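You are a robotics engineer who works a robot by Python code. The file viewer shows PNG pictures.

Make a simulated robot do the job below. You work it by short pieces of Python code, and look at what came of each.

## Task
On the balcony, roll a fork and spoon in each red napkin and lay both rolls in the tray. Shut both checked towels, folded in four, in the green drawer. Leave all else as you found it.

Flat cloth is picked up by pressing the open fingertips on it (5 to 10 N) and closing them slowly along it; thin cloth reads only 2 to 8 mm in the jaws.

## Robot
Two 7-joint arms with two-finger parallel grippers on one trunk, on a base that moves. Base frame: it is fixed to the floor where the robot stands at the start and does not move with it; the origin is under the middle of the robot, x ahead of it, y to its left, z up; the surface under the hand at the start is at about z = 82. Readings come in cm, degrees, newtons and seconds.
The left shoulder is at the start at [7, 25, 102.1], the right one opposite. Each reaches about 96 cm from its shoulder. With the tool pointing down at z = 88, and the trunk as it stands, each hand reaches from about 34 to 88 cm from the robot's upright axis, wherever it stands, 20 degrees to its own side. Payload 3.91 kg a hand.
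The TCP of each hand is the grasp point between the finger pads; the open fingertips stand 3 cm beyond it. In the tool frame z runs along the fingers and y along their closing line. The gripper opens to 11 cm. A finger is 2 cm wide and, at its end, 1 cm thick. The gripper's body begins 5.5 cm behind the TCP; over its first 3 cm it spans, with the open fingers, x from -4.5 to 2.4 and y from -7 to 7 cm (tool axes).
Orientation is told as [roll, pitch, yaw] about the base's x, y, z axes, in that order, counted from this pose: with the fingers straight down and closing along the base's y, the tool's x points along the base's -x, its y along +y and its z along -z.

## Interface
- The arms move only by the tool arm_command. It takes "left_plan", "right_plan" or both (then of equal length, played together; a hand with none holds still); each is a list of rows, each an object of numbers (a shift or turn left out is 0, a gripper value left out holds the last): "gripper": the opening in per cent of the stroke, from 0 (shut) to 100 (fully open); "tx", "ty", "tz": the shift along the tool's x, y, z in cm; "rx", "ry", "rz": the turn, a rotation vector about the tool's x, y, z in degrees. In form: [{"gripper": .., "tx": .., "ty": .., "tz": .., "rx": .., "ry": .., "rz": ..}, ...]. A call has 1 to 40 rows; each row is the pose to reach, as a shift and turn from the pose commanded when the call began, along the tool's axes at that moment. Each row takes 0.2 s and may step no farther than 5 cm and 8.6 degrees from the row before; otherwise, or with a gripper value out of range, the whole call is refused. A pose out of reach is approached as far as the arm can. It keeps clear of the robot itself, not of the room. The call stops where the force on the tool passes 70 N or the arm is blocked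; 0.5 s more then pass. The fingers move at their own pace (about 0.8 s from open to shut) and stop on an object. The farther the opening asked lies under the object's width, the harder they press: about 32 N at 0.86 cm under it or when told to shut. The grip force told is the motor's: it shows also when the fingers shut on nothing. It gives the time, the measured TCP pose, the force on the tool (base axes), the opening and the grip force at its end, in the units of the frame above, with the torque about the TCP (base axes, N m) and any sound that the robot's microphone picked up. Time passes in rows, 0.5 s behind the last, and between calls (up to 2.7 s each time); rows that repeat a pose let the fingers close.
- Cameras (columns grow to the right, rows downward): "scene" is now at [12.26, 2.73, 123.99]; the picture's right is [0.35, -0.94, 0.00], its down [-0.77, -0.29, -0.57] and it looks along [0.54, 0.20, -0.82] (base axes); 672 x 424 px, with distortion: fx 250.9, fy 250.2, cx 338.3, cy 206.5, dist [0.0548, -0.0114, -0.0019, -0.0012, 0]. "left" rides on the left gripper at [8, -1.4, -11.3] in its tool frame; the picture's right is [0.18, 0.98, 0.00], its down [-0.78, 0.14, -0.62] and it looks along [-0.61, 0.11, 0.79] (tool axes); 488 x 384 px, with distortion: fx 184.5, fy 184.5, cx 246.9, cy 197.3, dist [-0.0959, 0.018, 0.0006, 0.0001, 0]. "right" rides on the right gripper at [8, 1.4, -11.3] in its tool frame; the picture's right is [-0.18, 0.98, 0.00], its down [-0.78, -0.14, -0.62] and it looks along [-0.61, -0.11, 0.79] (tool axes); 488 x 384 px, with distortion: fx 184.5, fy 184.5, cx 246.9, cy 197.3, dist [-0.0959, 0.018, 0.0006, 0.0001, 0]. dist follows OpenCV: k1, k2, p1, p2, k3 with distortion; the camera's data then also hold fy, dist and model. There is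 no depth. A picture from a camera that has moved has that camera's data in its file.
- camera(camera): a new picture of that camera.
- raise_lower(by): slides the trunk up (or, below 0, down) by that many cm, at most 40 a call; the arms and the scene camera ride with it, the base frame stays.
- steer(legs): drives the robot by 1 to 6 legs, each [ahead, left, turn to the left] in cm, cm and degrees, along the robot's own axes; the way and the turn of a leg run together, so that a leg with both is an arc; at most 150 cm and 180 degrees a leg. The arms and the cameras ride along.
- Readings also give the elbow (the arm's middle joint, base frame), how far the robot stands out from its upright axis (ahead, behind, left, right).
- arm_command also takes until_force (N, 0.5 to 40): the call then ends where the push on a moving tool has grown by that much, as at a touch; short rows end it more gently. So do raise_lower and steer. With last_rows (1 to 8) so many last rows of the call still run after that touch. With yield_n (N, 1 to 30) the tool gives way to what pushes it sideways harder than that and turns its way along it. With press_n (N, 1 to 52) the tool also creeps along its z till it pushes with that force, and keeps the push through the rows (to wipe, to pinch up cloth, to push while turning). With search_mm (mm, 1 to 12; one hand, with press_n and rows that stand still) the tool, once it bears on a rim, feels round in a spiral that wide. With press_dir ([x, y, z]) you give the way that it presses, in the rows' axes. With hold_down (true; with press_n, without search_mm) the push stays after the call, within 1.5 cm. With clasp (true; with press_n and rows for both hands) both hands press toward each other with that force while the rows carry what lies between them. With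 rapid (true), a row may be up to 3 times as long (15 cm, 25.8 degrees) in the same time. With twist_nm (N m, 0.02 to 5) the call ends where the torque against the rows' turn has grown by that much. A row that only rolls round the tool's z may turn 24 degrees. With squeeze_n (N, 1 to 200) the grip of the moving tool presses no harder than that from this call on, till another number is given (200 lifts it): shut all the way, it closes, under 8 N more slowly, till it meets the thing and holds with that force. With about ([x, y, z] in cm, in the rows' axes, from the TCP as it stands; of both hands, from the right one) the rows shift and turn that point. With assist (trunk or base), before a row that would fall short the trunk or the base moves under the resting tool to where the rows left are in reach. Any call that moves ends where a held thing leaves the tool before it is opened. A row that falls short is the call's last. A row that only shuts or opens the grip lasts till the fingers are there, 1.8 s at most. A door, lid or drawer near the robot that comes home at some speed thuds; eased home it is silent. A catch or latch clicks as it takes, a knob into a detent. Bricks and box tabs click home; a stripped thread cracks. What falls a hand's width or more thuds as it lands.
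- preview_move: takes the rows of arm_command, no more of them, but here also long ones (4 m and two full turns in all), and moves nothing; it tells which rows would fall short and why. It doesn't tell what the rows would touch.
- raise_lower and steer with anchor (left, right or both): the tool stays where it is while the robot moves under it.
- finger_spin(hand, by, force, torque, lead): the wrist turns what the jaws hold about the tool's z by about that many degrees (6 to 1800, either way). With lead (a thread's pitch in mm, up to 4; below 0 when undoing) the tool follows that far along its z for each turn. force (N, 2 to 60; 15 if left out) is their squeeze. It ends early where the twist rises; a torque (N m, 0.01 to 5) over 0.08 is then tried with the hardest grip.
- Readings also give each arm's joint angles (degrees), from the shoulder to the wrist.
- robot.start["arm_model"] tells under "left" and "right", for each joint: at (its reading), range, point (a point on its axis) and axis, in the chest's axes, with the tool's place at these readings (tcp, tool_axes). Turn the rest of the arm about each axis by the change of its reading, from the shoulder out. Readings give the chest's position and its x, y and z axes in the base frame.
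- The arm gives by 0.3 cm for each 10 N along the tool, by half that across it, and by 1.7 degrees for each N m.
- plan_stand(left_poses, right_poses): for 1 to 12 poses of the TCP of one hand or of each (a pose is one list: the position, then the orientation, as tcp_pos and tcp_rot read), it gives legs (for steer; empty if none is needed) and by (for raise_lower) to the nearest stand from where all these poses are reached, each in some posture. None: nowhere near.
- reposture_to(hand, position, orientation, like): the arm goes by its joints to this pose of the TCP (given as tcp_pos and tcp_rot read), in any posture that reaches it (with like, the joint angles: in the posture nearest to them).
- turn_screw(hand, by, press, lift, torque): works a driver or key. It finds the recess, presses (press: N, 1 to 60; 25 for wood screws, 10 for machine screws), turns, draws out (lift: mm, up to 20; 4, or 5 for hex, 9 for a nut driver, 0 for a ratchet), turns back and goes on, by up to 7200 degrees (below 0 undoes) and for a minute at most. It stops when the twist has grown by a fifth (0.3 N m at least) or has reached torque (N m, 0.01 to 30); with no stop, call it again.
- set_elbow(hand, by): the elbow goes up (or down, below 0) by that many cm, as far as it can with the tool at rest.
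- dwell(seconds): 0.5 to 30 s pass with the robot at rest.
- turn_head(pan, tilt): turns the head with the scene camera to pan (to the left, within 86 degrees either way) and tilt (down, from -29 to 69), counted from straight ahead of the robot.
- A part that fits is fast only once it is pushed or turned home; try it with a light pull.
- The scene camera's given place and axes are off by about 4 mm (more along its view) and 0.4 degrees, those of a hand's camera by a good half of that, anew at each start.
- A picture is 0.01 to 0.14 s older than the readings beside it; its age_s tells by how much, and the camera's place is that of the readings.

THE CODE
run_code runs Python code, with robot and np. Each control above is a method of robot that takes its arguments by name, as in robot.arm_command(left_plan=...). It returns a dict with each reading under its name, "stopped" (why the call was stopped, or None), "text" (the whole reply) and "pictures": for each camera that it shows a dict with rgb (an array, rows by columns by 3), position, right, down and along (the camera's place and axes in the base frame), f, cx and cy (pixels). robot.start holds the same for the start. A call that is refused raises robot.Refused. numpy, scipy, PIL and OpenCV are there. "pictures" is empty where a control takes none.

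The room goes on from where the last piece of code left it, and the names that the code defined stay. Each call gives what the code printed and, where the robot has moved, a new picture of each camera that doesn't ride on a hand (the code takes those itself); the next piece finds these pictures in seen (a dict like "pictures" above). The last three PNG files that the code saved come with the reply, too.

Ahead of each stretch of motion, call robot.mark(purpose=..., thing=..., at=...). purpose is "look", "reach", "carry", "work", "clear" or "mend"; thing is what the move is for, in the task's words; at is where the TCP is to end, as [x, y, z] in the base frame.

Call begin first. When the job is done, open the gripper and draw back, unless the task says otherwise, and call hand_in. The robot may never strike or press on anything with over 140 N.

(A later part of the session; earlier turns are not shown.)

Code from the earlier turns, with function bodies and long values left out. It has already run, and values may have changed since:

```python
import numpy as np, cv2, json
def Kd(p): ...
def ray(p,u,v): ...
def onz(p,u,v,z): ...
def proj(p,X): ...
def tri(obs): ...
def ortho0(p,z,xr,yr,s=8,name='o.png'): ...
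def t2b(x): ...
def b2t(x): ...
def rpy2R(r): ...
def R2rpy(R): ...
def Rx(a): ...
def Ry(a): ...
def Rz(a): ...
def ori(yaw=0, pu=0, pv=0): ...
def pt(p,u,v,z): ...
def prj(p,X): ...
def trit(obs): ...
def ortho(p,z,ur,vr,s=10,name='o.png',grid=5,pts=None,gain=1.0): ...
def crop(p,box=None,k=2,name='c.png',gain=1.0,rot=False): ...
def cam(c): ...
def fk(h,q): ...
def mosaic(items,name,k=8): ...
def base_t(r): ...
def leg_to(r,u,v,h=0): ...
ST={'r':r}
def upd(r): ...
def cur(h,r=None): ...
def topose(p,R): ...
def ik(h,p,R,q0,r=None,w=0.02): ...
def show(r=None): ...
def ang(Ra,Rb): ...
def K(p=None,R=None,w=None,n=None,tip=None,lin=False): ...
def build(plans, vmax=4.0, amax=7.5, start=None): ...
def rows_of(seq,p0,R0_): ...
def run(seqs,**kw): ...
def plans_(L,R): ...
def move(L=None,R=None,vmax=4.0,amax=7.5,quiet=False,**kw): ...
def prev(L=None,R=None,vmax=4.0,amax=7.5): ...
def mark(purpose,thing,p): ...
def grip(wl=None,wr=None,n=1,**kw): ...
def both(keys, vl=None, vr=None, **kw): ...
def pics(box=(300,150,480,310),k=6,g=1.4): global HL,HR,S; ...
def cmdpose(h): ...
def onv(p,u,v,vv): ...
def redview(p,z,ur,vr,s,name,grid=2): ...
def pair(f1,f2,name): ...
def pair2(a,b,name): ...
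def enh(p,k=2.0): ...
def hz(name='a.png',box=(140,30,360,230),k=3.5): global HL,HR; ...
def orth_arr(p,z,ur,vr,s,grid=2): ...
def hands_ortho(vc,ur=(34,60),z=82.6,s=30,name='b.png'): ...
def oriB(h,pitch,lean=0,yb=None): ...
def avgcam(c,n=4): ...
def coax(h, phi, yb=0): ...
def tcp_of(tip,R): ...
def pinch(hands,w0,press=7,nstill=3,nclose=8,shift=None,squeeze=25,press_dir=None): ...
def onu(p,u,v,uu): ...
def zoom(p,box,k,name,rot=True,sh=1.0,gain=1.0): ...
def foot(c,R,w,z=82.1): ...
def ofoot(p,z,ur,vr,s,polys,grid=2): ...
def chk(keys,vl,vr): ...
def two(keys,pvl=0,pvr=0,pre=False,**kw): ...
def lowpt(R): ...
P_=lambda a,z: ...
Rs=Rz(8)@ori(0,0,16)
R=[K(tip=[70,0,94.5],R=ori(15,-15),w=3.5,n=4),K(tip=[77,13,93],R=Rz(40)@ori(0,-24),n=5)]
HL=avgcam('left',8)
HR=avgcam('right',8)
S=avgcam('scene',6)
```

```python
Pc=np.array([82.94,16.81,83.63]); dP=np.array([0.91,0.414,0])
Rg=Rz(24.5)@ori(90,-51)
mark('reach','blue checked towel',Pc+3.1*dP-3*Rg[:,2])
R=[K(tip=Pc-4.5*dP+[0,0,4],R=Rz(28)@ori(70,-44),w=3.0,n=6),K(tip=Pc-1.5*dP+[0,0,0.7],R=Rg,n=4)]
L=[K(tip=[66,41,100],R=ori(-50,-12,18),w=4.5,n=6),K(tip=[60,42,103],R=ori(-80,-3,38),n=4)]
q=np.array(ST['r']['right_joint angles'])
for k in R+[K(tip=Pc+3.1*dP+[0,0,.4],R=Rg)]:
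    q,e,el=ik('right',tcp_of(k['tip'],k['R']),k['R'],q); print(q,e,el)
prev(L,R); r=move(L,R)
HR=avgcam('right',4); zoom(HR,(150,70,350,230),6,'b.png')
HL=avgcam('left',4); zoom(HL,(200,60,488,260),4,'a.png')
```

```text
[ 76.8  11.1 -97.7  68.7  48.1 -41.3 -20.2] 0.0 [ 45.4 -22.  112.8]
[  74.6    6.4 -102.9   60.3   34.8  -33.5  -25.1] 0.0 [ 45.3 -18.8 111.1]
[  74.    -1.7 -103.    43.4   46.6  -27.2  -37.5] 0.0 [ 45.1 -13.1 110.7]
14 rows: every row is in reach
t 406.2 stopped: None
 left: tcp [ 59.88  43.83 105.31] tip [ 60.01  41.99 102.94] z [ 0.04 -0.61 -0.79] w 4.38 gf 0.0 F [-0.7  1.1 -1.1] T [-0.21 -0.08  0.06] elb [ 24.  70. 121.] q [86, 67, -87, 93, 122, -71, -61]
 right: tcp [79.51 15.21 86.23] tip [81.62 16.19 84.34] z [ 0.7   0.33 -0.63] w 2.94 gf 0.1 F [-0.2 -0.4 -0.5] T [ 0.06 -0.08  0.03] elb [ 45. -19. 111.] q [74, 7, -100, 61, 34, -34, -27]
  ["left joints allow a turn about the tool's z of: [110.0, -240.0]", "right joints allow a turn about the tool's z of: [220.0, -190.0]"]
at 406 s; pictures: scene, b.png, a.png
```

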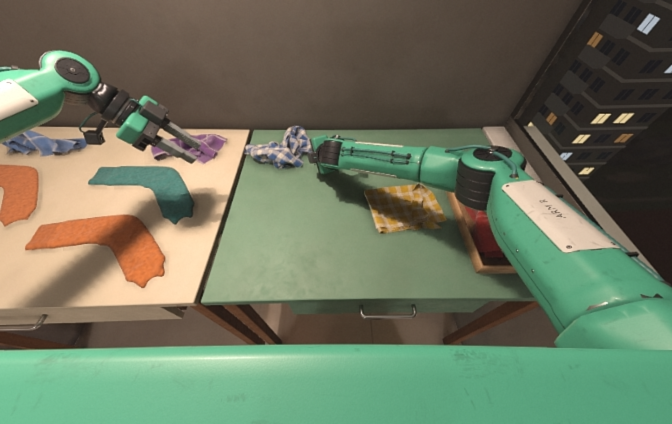

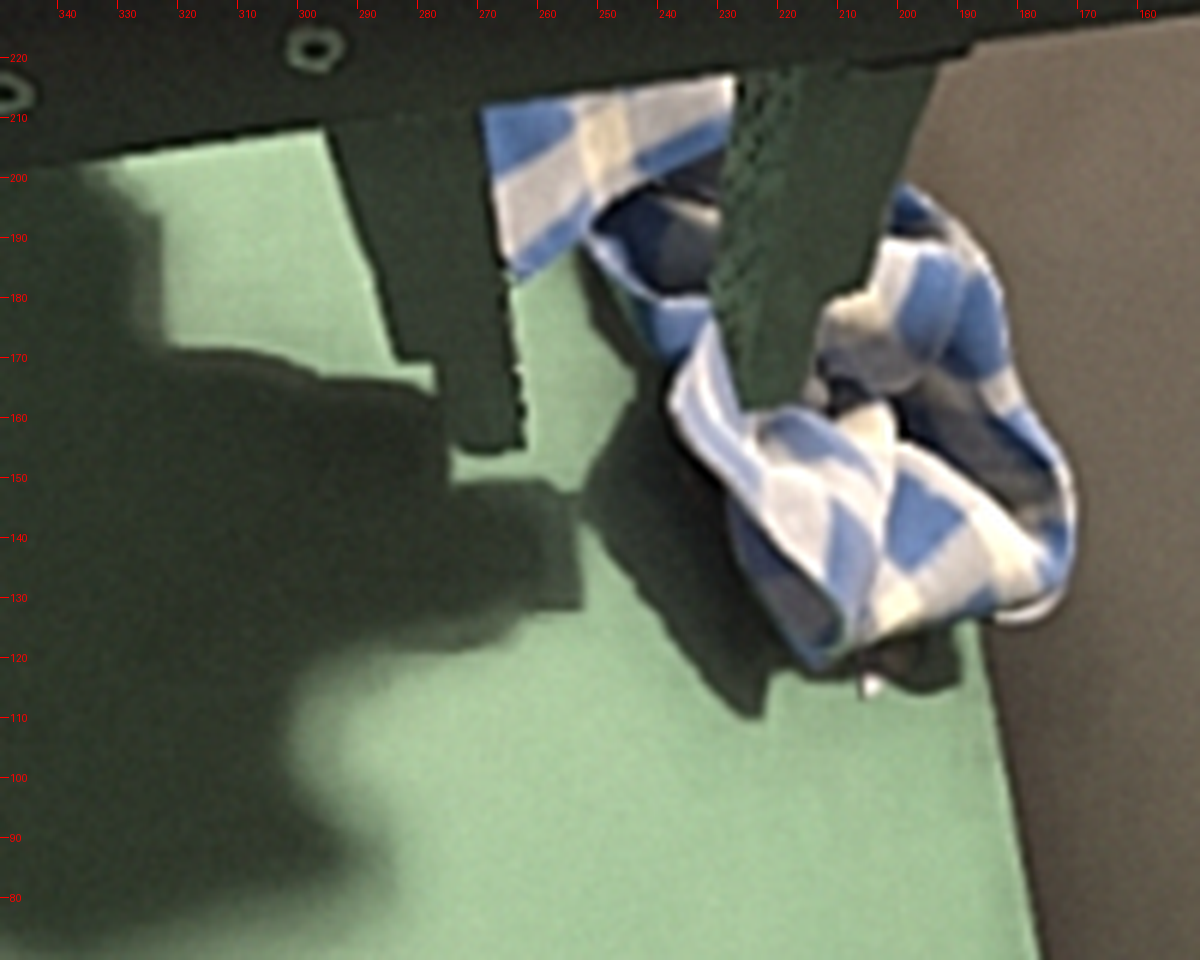

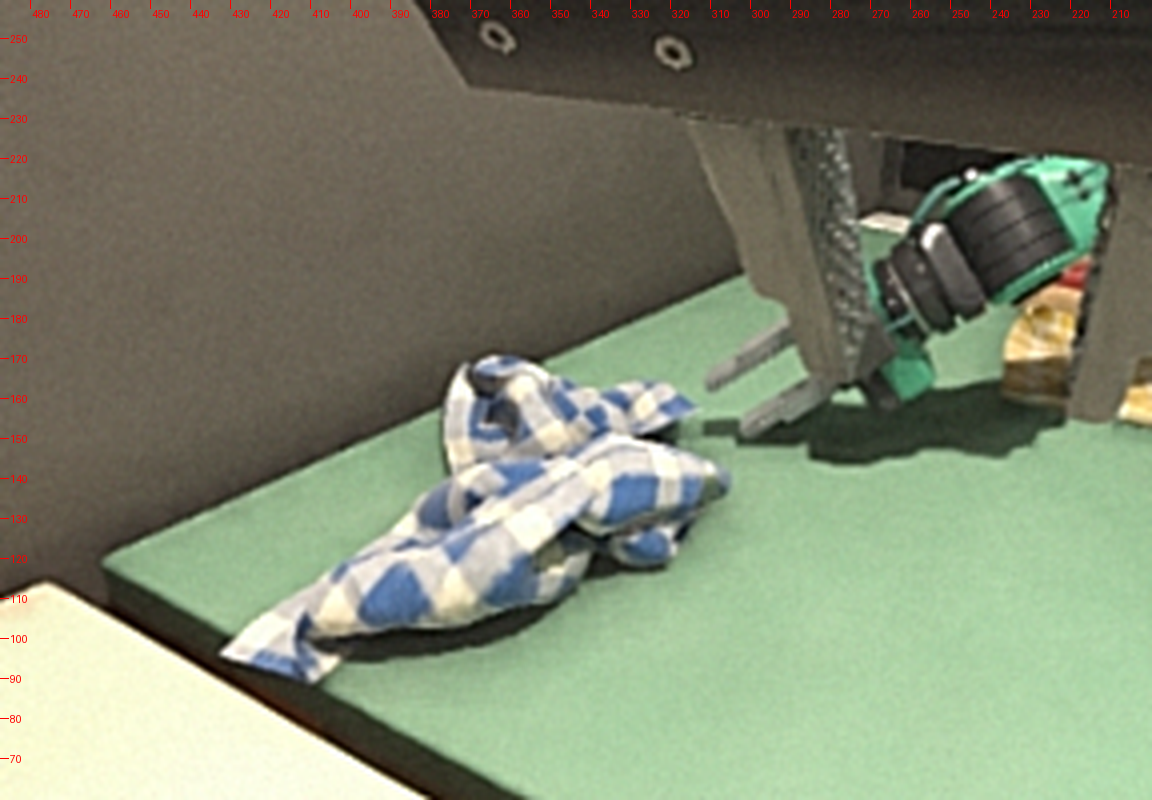

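```python
print(prj(HR,Pc),prj(HL,Pc),*trit([(HR,237.7,162),(HL,313,157)]))
t1=Pc+2.9*dP+[0,0,0.45]
r=move(R=[K(tip=Pc+0.5*dP+[0,0,0.45],R=Rg,n=2),K(tip=t1,n=2),K(tip=t1+0.2*dP+[0,0,0.1],w=0,n=3),K(n=2)],squeeze_n=25)
HR=avgcam('right',3); zoom(HR,(150,90,350,230),6,'b.png')
HL=avgcam('left',3); zoom(HL,(270,120,400,200),8,'a.png')
```

```text
[[243.22986933 163.31871497]] [[311.45377552 159.09185816]] [83.39 17.22 83.41] [0.4, 0.4]
t 409.3 stopped: None
 left: tcp [ 59.87  43.85 105.3 ] tip [ 60.01  42.01 102.93] z [ 0.05 -0.61 -0.79] w 4.38 gf 0.1 F [-0.7  0.9 -0.7] T [-0.17 -0.09  0.06] elb [ 24.  70. 121.] q [86, 67, -87, 93, 122, -71, -61]
 right: tcp [83.67 17.13 86.08] tip [85.79 18.09 84.19] z [ 0.71  0.32 -0.63] w 0.17 gf 32.4 F [-0.1 -0.1 -0.4] T [ 0.04 -0.06  0.  ] elb [ 45. -14. 111.] q [74, -1, -101, 45, 45, -28, -38]
  ["right joints allow a turn about the tool's z of: [250.0, -170.0]"]
at 409 s; pictures: scene, b.png, a.png
```

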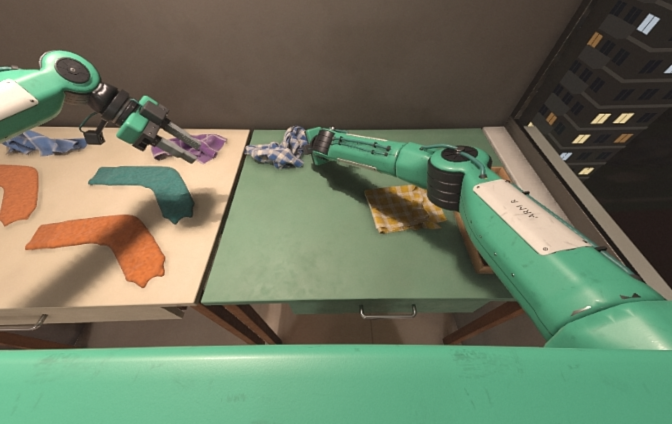

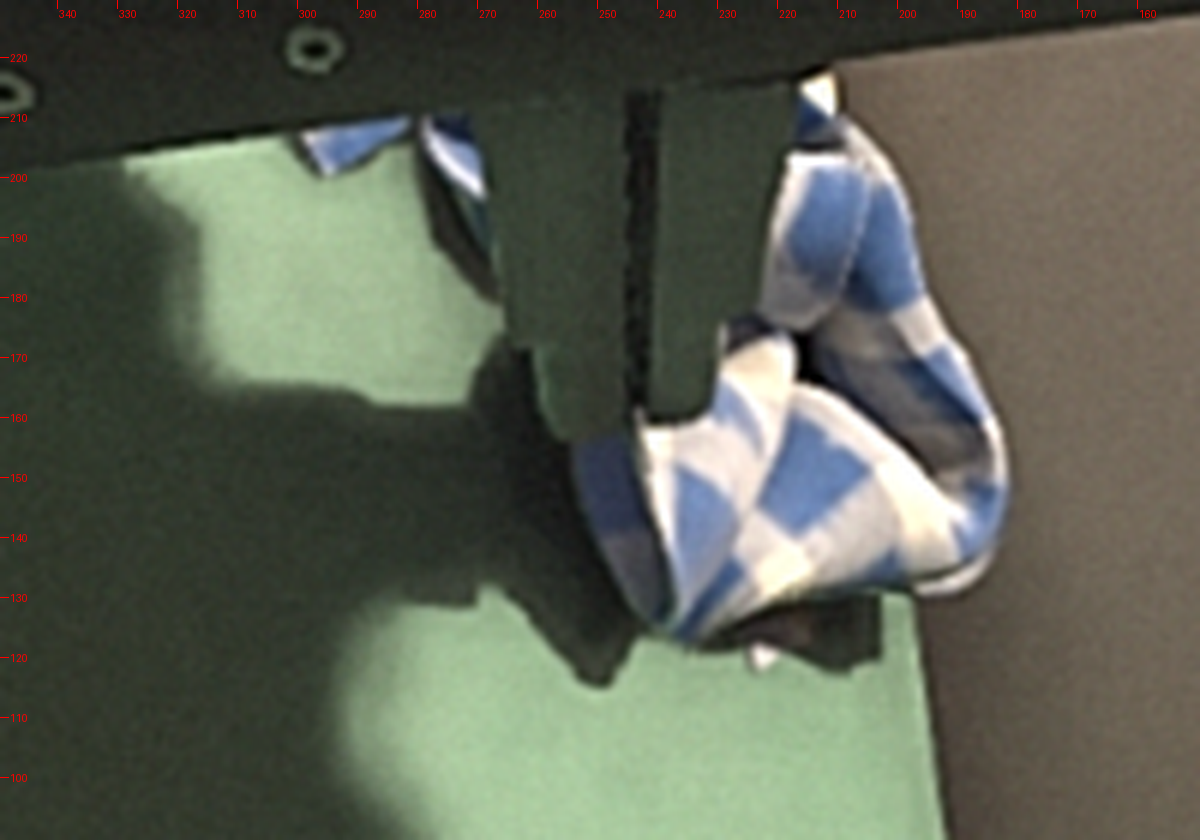

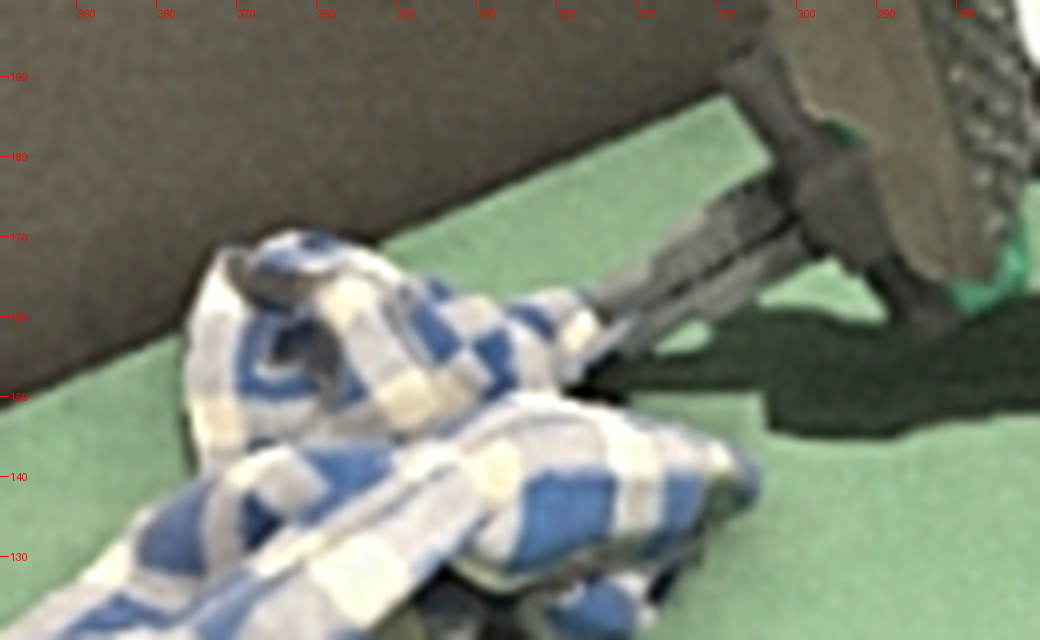

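```python
mark('work','blue checked towel',[60,14,133])
R=[K(tip=[85,19,90],R=Rz(20)@ori(90,-50),n=3),K(tip=[79,20,104],R=Rz(12)@ori(90,-46),n=5),K(tip=[70,17,119],R=Rz(5)@ori(90,-42),n=5),K(tip=[62,14,131],R=ori(90,-40),n=6)]
prev(R=R); r=move(R=R)
S=avgcam('scene',6); zoom(S,(230,0,420,240),4,'c.png',rot=False,gain=1.2)
HL=avgcam('left',5); zoom(HL,(160,60,340,240),5,'a.png')
HR=avgcam('right',4); zoom(HR,(150,0,488,230),3.5,'b.png')
```

```text
19 rows: every row is in reach
t 413.7 stopped: None
 left: tcp [ 59.9   43.87 105.27] tip [ 60.03  42.03 102.9 ] z [ 0.04 -0.61 -0.79] w 4.38 gf 0.0 F [-0.8  0.9 -0.6] T [-0.16 -0.09  0.07] elb [ 24.  70. 121.] q [86, 67, -87, 93, 122, -71, -61]
 right: tcp [ 59.85  14.04 133.25] tip [ 61.78  14.03 130.95] z [ 0.64 -0.   -0.77] w 0.17 gf 32.0 F [ 0.1  0.1 -0.6] T [-0.01 -0.03  0.01] elb [ 43. -22. 139.] q [114, 11, -80, 92, 75, -97, -12]
  ["right joints allow a turn about the tool's z of: [190.0, -160.0]"]
at 418 s; pictures: scene, c.png, a.png, b.png
```

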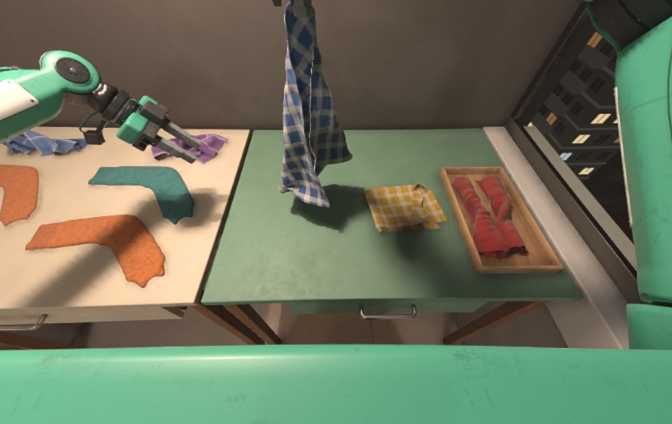

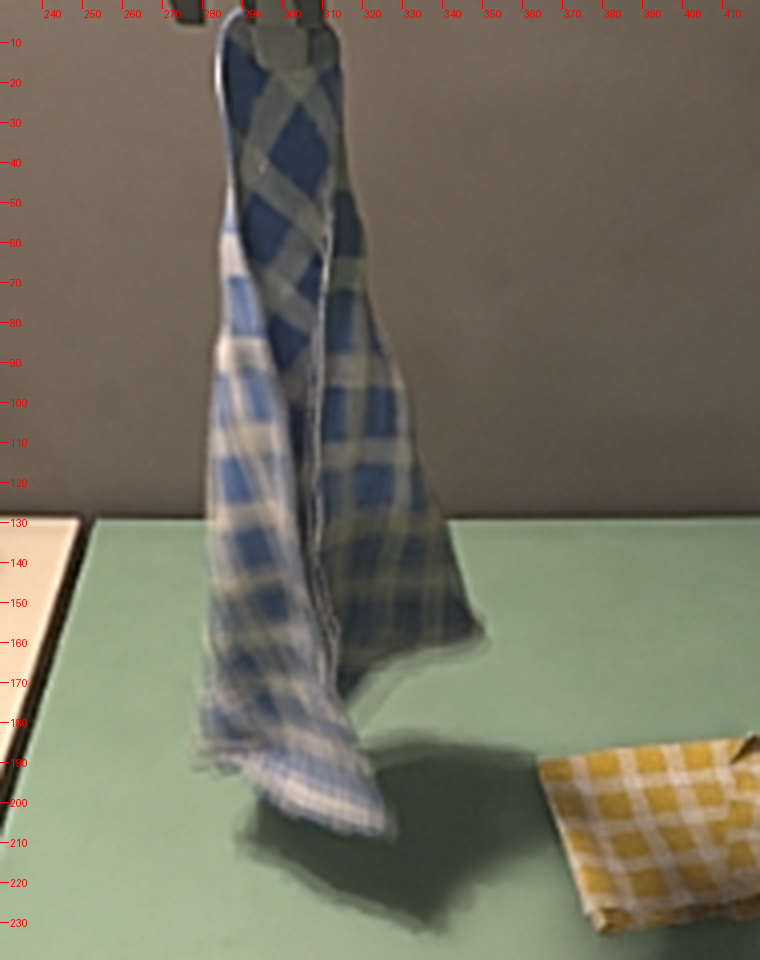

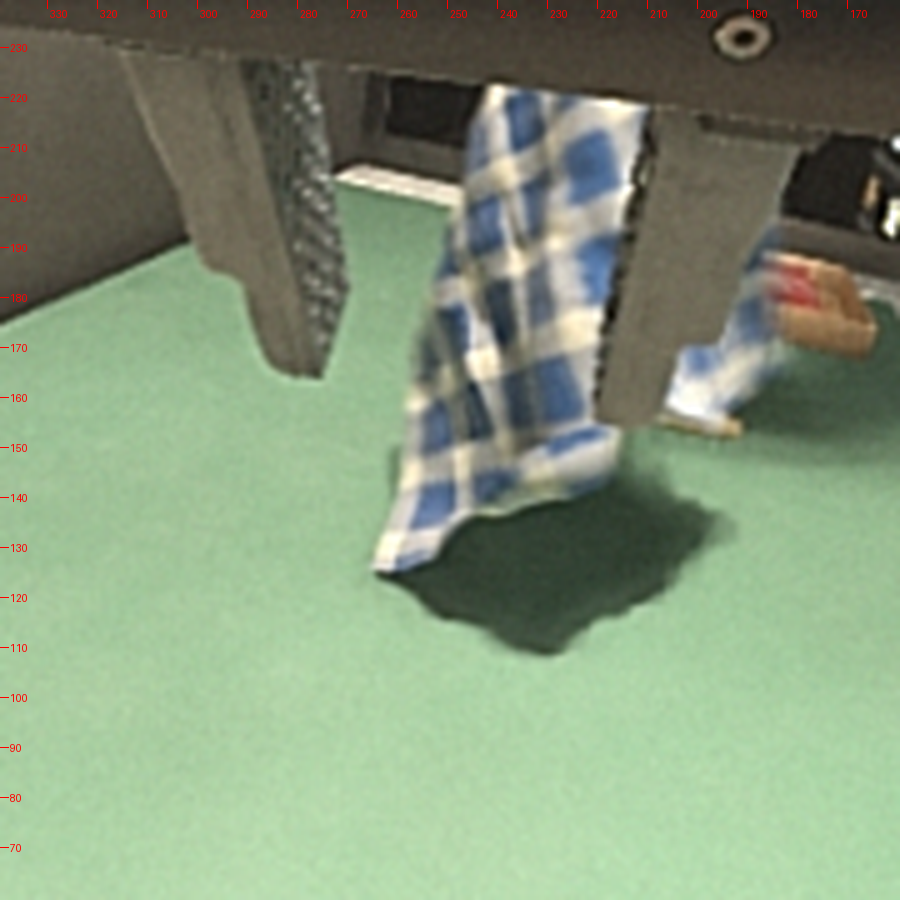

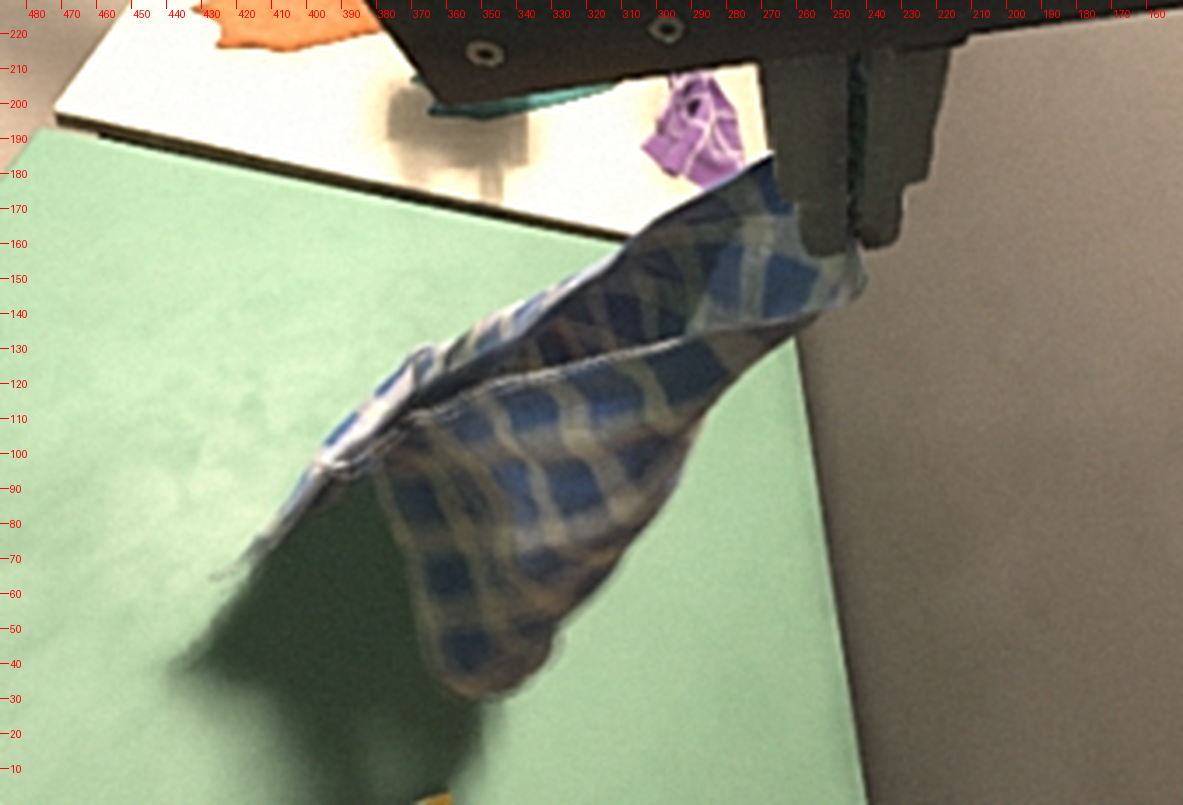

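```python
S=avgcam('scene',5); zoom(S,(265,90,365,225),7,'c.png',rot=False,gain=1.4)
HL=avgcam('left',5); zoom(HL,(165,110,285,225),8,'a.png')
HR=avgcam('right',5); zoom(HR,(320,20,450,140),7,'b.png',gain=1.4)
```

```text
at 418 s; pictures: c.png, a.png, b.png
```

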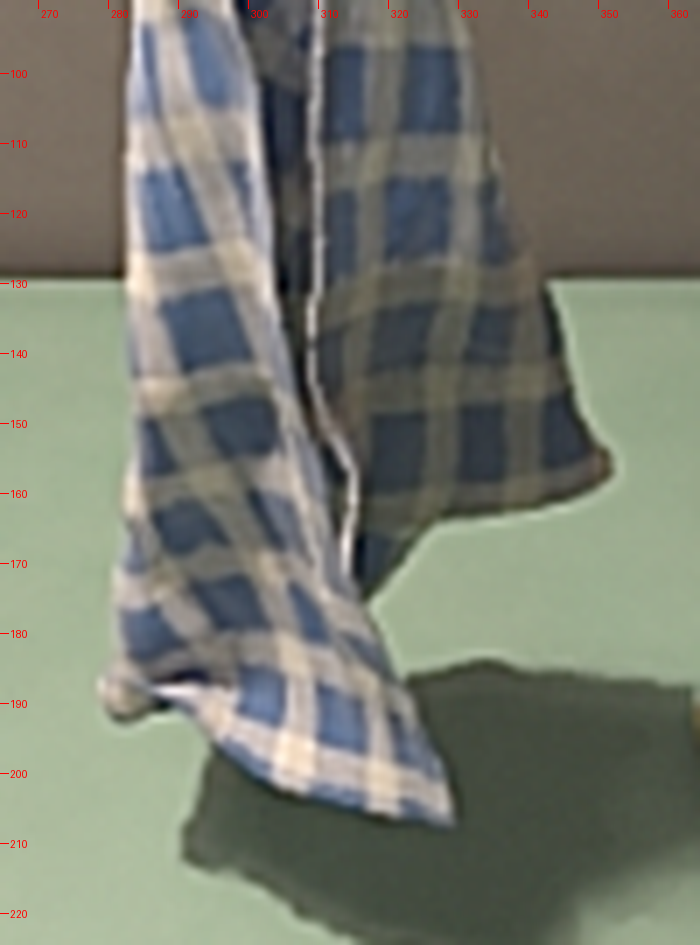

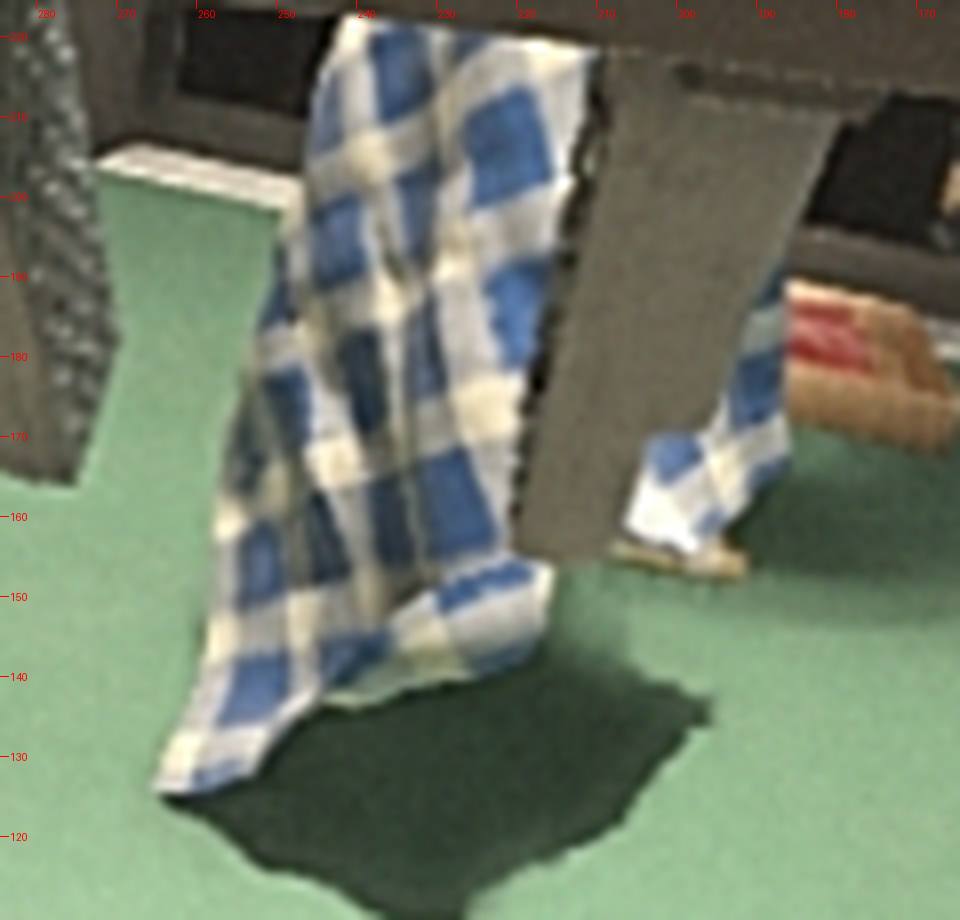

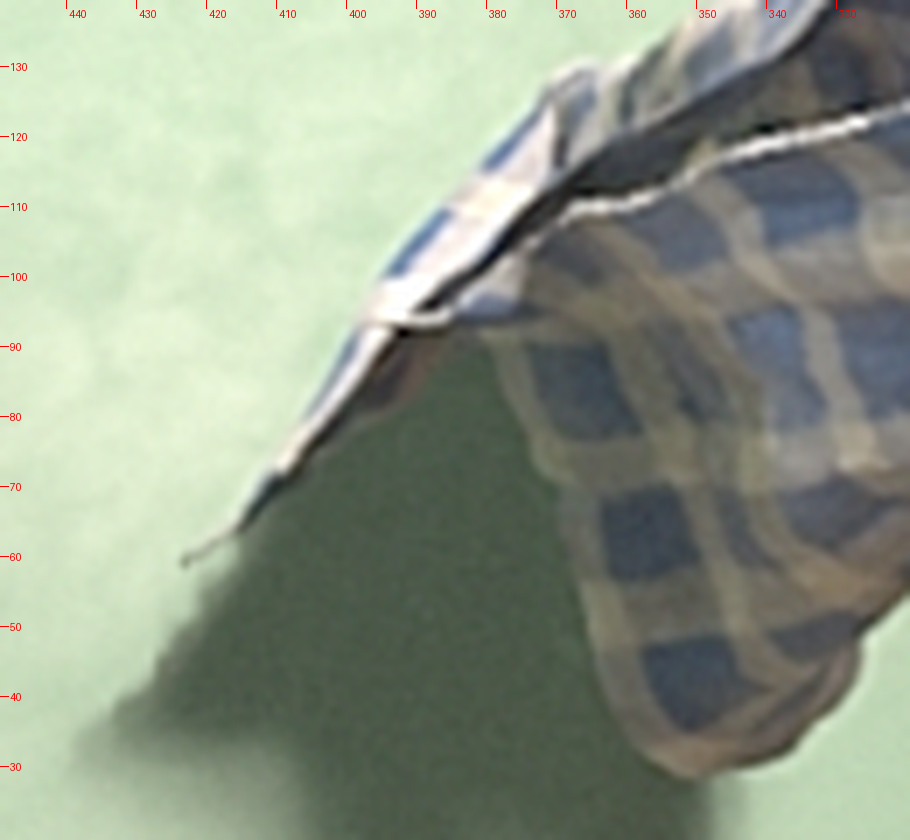

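```python
print('C',*trit([(HL,186,168),(S,329,207.5),(HR,423.5,59)]),*trit([(HL,186,168),(HR,423.5,59)]))
print('B',*trit([(S,314,174),(HR,396,94)]))
print('bottom edge',*trit([(HL,198,156),(S,304,203)]),*trit([(HL,216,152),(S,286,188)]))
print('side edge',*trit([(HL,187,189),(S,321,186)]))
print('A',pt(HL,265,125,82))
```

```text
C [51.74 10.6  93.12] [0.64, 0.74, 0.8] [51.53  9.94 92.63] [0.47, 0.47]
B [ 54.16  13.95 103.23] [0.48, 0.48]
bottom edge [54.07 17.98 92.29] [0.3, 0.3] [57.97 23.17 93.17] [0.79, 0.79]
side edge [53.39 13.14 99.21] [0.63, 0.63]
A [66.76288879 22.04420142 82.        ]
at 418 s; pictures: none, as the robot has not moved
```

```python
q=np.array(ST['r']['right_joint angles'])
for tip,R in [([62,13,131],ori(60,-36,3)),([62,12,131],ori(30,-32,6)),([62,11,131],ori(0,-30,8))]:
    q,e,el=ik('right',tcp_of(tip,R),R,q); print(q,e,el)
R=[K(tip=[62,12.5,130.7],R=ori(45,-34,5),n=8),K(tip=[62,11,130.5],R=ori(0,-32,8),n=8)]
L=[K(tip=[55,38,102],R=Rz(-60)@ori(0,-45),n=8),K(tip=[50,32,101],R=Rz(-38)@ori(0,-50),n=8)]
prev(L,R)
q=np.array(ST['r']['left_joint angles'])
for k in L:
    q,e,el=ik('left',tcp_of(k['tip'],k['R']),k['R'],q); print(q,e,el)
```

```text
[ 112.9    9.5  -78.    87.7   75.7 -101.8   15.6] 0.0 [ 43.3 -20.9 138.1]
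[ 111.9    8.4  -76.3   84.5   76.9 -106.6   43.3] 0.0 [ 43.6 -20.1 137.6]
[ 110.8    8.   -74.7   83.2   76.4 -110.2   71.9] 0.0 [ 43.9 -19.9 136.9]
16 rows: every row is in reach
[ 83.1  78.4 -89.7 116.2 108.1 -44.2 -32.2] 0.0 [ 17.   72.6 121. ]
[ 70.7  79.4 -83.7 137.5  52.5 -38.9  34.2] 0.0 [ 16.   72.8 119.4]
at 418 s; pictures: scene
```

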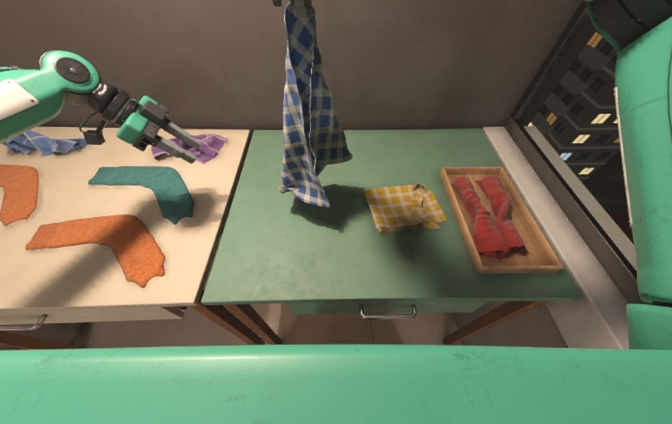

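```python
mark('reach','blue checked towel',[50,30,101])
L=[K(tip=[56,39,102],R=Rz(-64)@ori(0,-44),n=8),K(tip=[51,34,101],R=Rz(-44)@ori(0,-50),n=8)]
r=move(L,R)
S=avgcam('scene',8)
S=avgcam('scene',4); zoom(S,(230,0,420,240),4,'c.png',rot=False,gain=1.3)
HL=avgcam('left',4); zoom(HL,(160,60,360,240),5,'a.png')
HR=avgcam('right',4); zoom(HR,(100,0,400,230),3.5,'b.png',gain=1.3)
```

```text
t 421.8 stopped: None
 left: tcp [ 49.27  35.56 103.07] tip [ 50.92  33.97 101.14] z [ 0.55 -0.53 -0.64] w 4.38 gf 0.1 F [-0.2  1.5 -1.6] T [-0.25 -0.14 -0.08] elb [ 14.  73. 121.] q [80, 82, -92, 133, 69, -33, 14]
 right: tcp [ 60.36  11.29 133.04] tip [ 61.94  10.88 130.52] z [ 0.53 -0.14 -0.84] w 0.21 gf 31.9 F [ 0.6 -0.1 -0.5] T [-0.02  0.06  0.02] elb [ 41. -22. 141.] q [119, 10, -86, 86, 84, -101, 75]
  ["left joints allow a turn about the tool's z of: [190.0, -160.0]", "right joints allow a turn about the tool's z of: [100.0, -240.0]"]
at 425 s; pictures: scene, c.png, a.png, b.png
```

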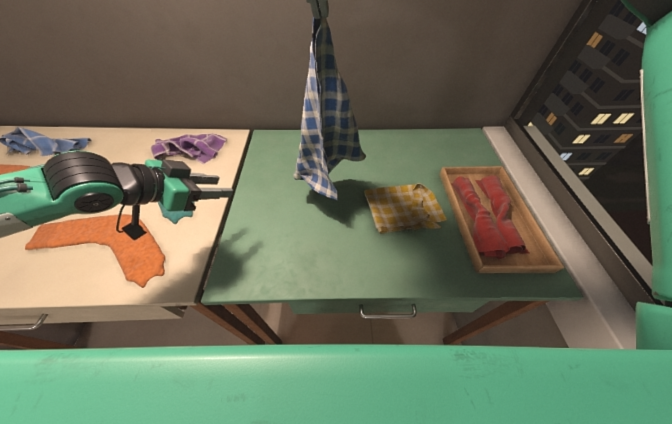

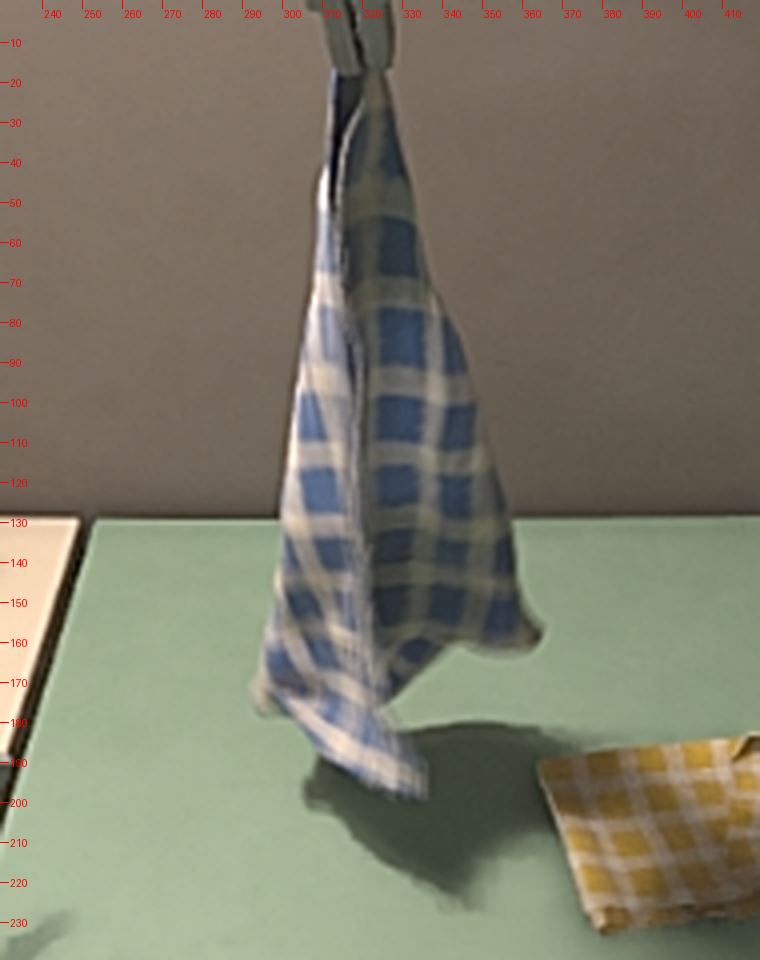

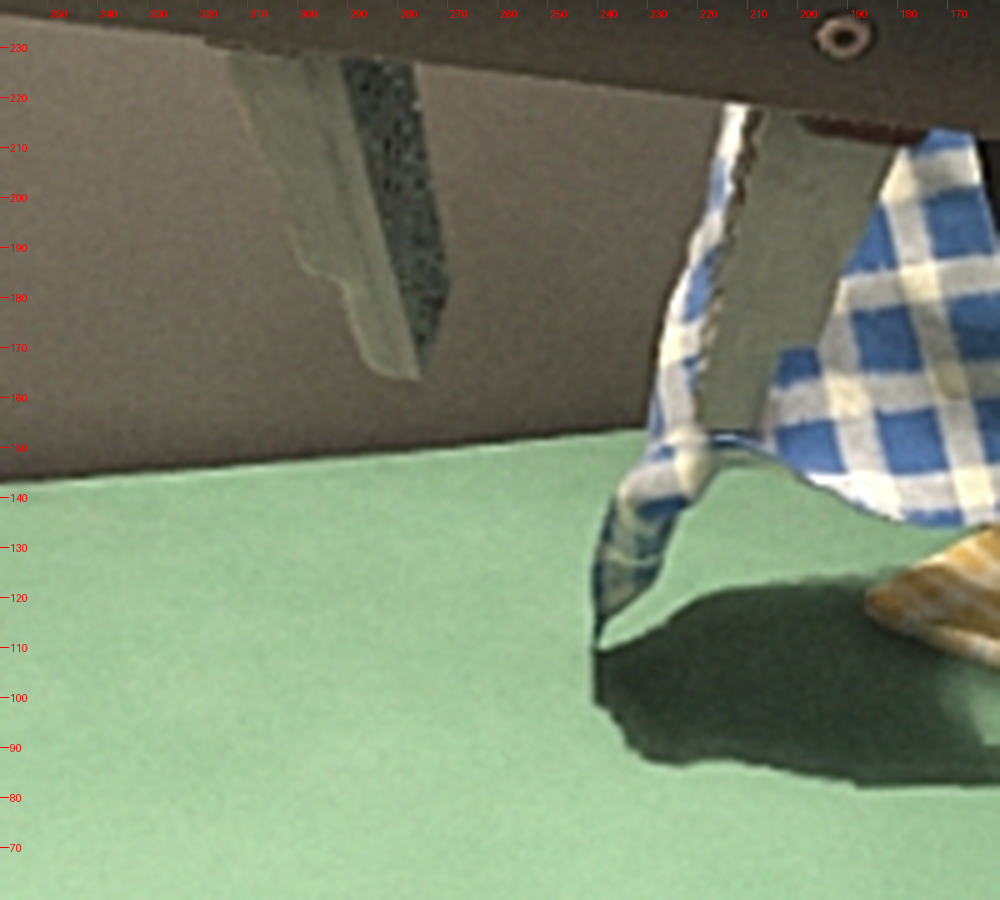

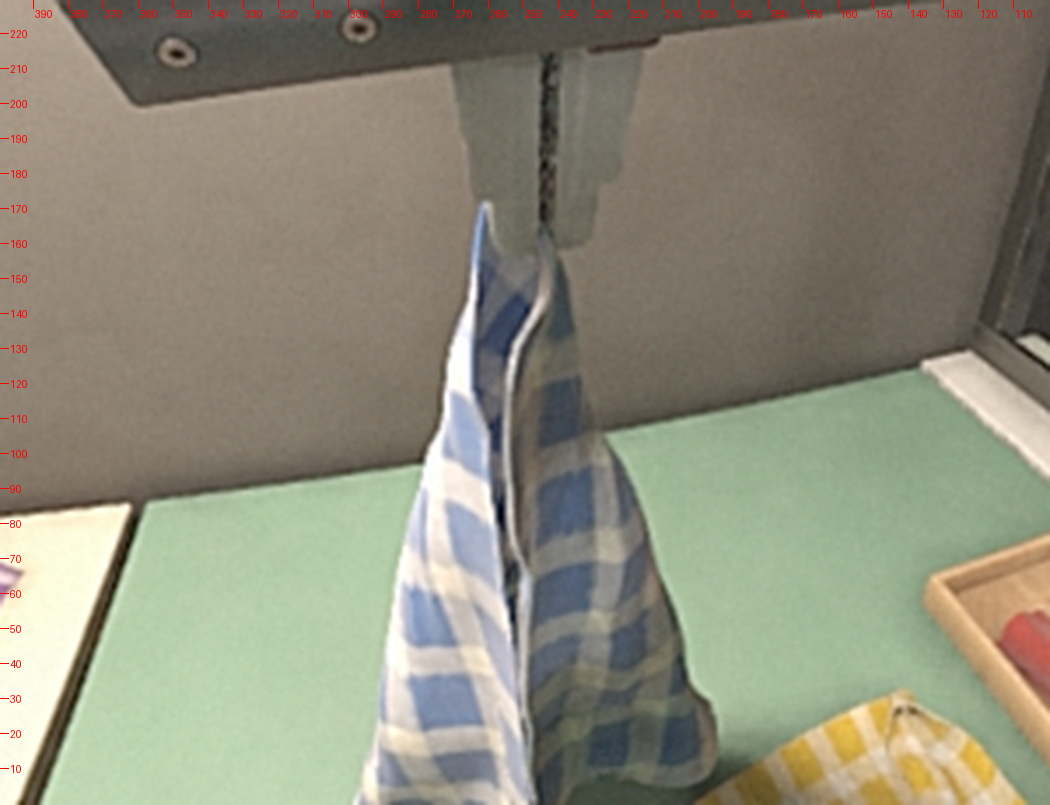

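```python
S=avgcam('scene',5); zoom(S,(280,100,380,215),8,'c.png',rot=False,gain=1.4)
HL=avgcam('left',5); zoom(HL,(100,100,260,225),8,'a.png')
```

```text
at 425 s; pictures: c.png, a.png
```

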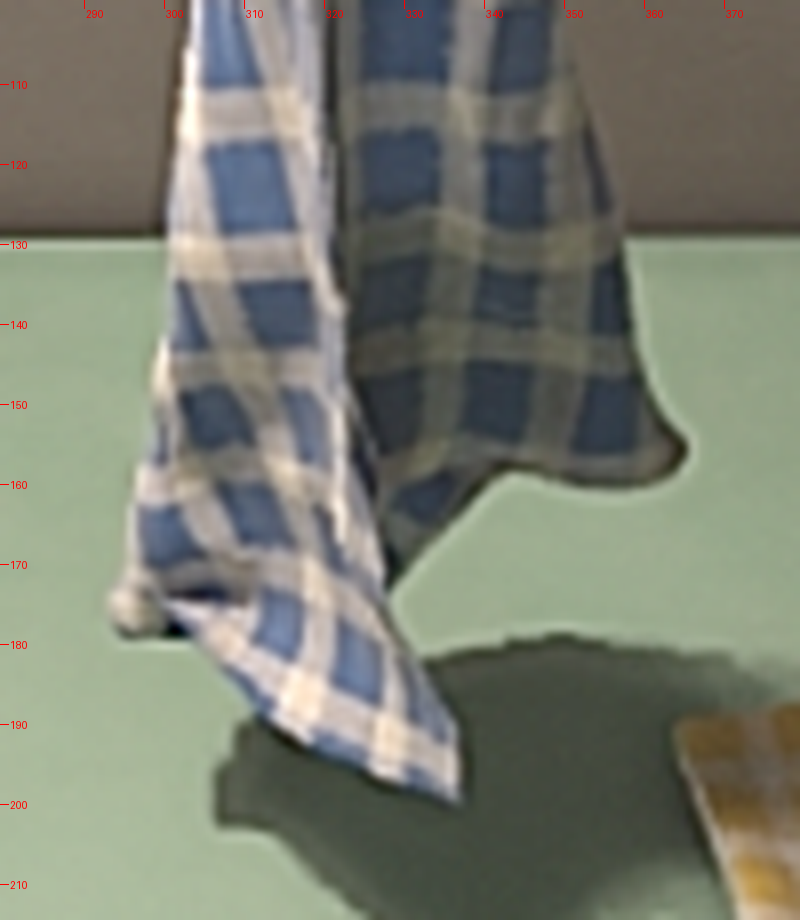

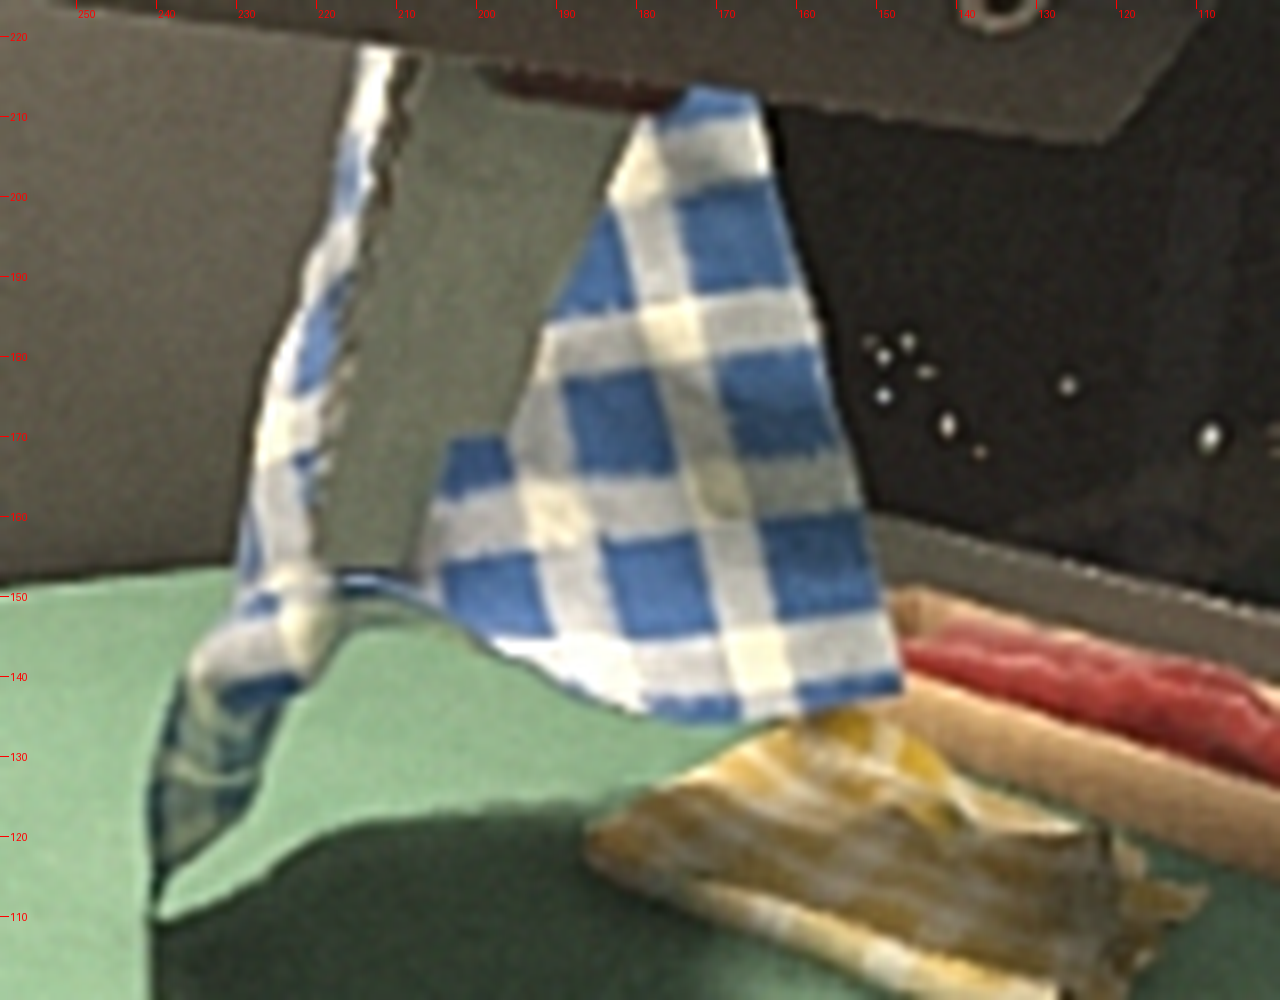

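```python
O={'C':[(HL,146.8,138),(S,337,200)],'x1':[(HL,165,140),(S,327.5,192)],'x2':[(HL,184,140),(S,316.8,186.5)],'x3':[(HL,189,160),(S,319,171.5)],'edge':[(HL,152,163),(S,331,180.5)]}
X={k:trit(o) for k,o in O.items()}
for k in X: print(k,*X[k])
for yaw in (10,20,30):
  for pit in (-50,-35):
    Rg=Rz(yaw)@ori(0,pit); print(yaw,pit,ik('left',tcp_of([55.5,10.5,94],Rg),Rg,[65,25,-90,125,10,-85,79]))
```

```text
C [52.31  9.05 94.88] [0.71, 0.71]
x1 [54.78 11.45 94.88] [0.87, 0.87]
x2 [56.98 14.29 94.52] [0.91, 0.91]
x3 [59.26 13.52 97.69] [0.99, 0.99]
edge [53.87 10.33 99.68] [1.19, 1.19]
10 -50 (array([  60.2,   18. ,  -83.9,  116.9,   12.2, -107.6,   92.7]), 0.0, array([ 40.5,  44.3, 103.1]))
10 -35 (array([  62.1,   18.4,  -77.4,  113.7,   30.6, -106.2,   90.5]), 0.0, array([ 41.2,  44.5, 104.5]))
20 -50 (array([  61.4,   13.9,  -84.6,  112.7,   13.9, -115. ,  100.2]), 0.0, array([ 41.5,  41.5, 103.5]))
20 -35 (array([  60. ,   14.7,  -75. ,  110.6,   28.2, -113.3,   96.3]), 0.0, array([ 41.1,  42. , 103. ]))
30 -50 (array([  76.5,    9.8,  -98.6,  107.8,   33.6, -115. ,  122.8]), 0.0, array([ 45.4,  38.6, 112.6]))
30 -35 (array([  66.4,   13. ,  -81.1,  107. ,   35.7, -115. ,  110.5]), 0.0, array([ 43.1,  40.8, 106.7]))
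at 425 s; pictures: none, as the robot has not moved
```

```python
X={k:trit([o[0],(S,o[1][1]+2.5,o[1][2]+3.0)]) for k,o in O.items()}
for k in X: print(k,*X[k])
C2=X['C'][0]; HL0=HL
Rg=Rz(14)@ori(0,-50); tg=C2+np.array([2.5,1.5,0.6]); pre=tg-7*Rg[:,2]; print(tg,pre)
mark('reach','blue checked towel',tg-3*Rg[:,2])
L=[K(tip=[47.5,22,100.5],R=Rz(-18)@ori(0,-50),w=5.5,n=4),K(tip=pre+[-1.6,2.5,0.8],R=Rz(8)@ori(0,-50),n=4),K(tip=pre,R=Rg,n=2)]
prev(L); r=move(L)
HL=avgcam('left',3); zoom(HL,(160,70,360,240),5.5,'a.png')
S=avgcam('scene',3); zoom(S,(250,100,400,260),5,'c.png',rot=False,gain=1.3)
```

```text
C [52.19  8.47 94.47] [0.29, 0.29]
x1 [54.7  10.88 94.44] [0.44, 0.44]
x2 [56.93 13.75 94.05] [0.46, 0.46]
x3 [59.22 13.02 97.28] [0.53, 0.53]
edge [53.77  9.81 99.32] [0.77, 0.77]
[54.69  9.97 95.07] [49.48697245  8.67273953 99.56951327]
10 rows: left hand would fall short: row 3, 4, 5, 6, 7, 8 (row 3: joint 4 at its end (1 is at the shoulder); short by 2.3 cm and 4.0 degrees; another posture of the arm reaches the last pose; with assist the robot looks for a place from which the rows are in reach)
t 426.4 stopped: None
 left: tcp [ 46.51  27.91 102.5 ] tip [ 48.5   26.79 100.56] z [ 0.67 -0.37 -0.65] w 5.28 gf 0.1 F [-0.2  1.5 -1.5] T [-0.22 -0.16 -0.11] elb [ 23.  70. 118.] q [76, 68, -91, 144, 33, -56, 63]
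 right: tcp [ 60.45  11.33 133.03] tip [ 62.03  10.9  130.52] z [ 0.53 -0.14 -0.84] w 0.21 gf 32.7 F [ 0.2  0.1 -0.8] T [-0.03  0.01  0.02] elb [ 41. -21. 141.] q [119, 10, -86, 86, 84, -101, 75]
  ['left hand out of reach, approached as far as the arm can: row 3 (row 3: joint 4 at its end (1 is at the shoulder); short by 2.3 cm and 4.0 degrees)', "left joints allow a turn about the tool's z of: [260.0, -120.0]"]
at 428 s; pictures: scene, a.png, c.png
```

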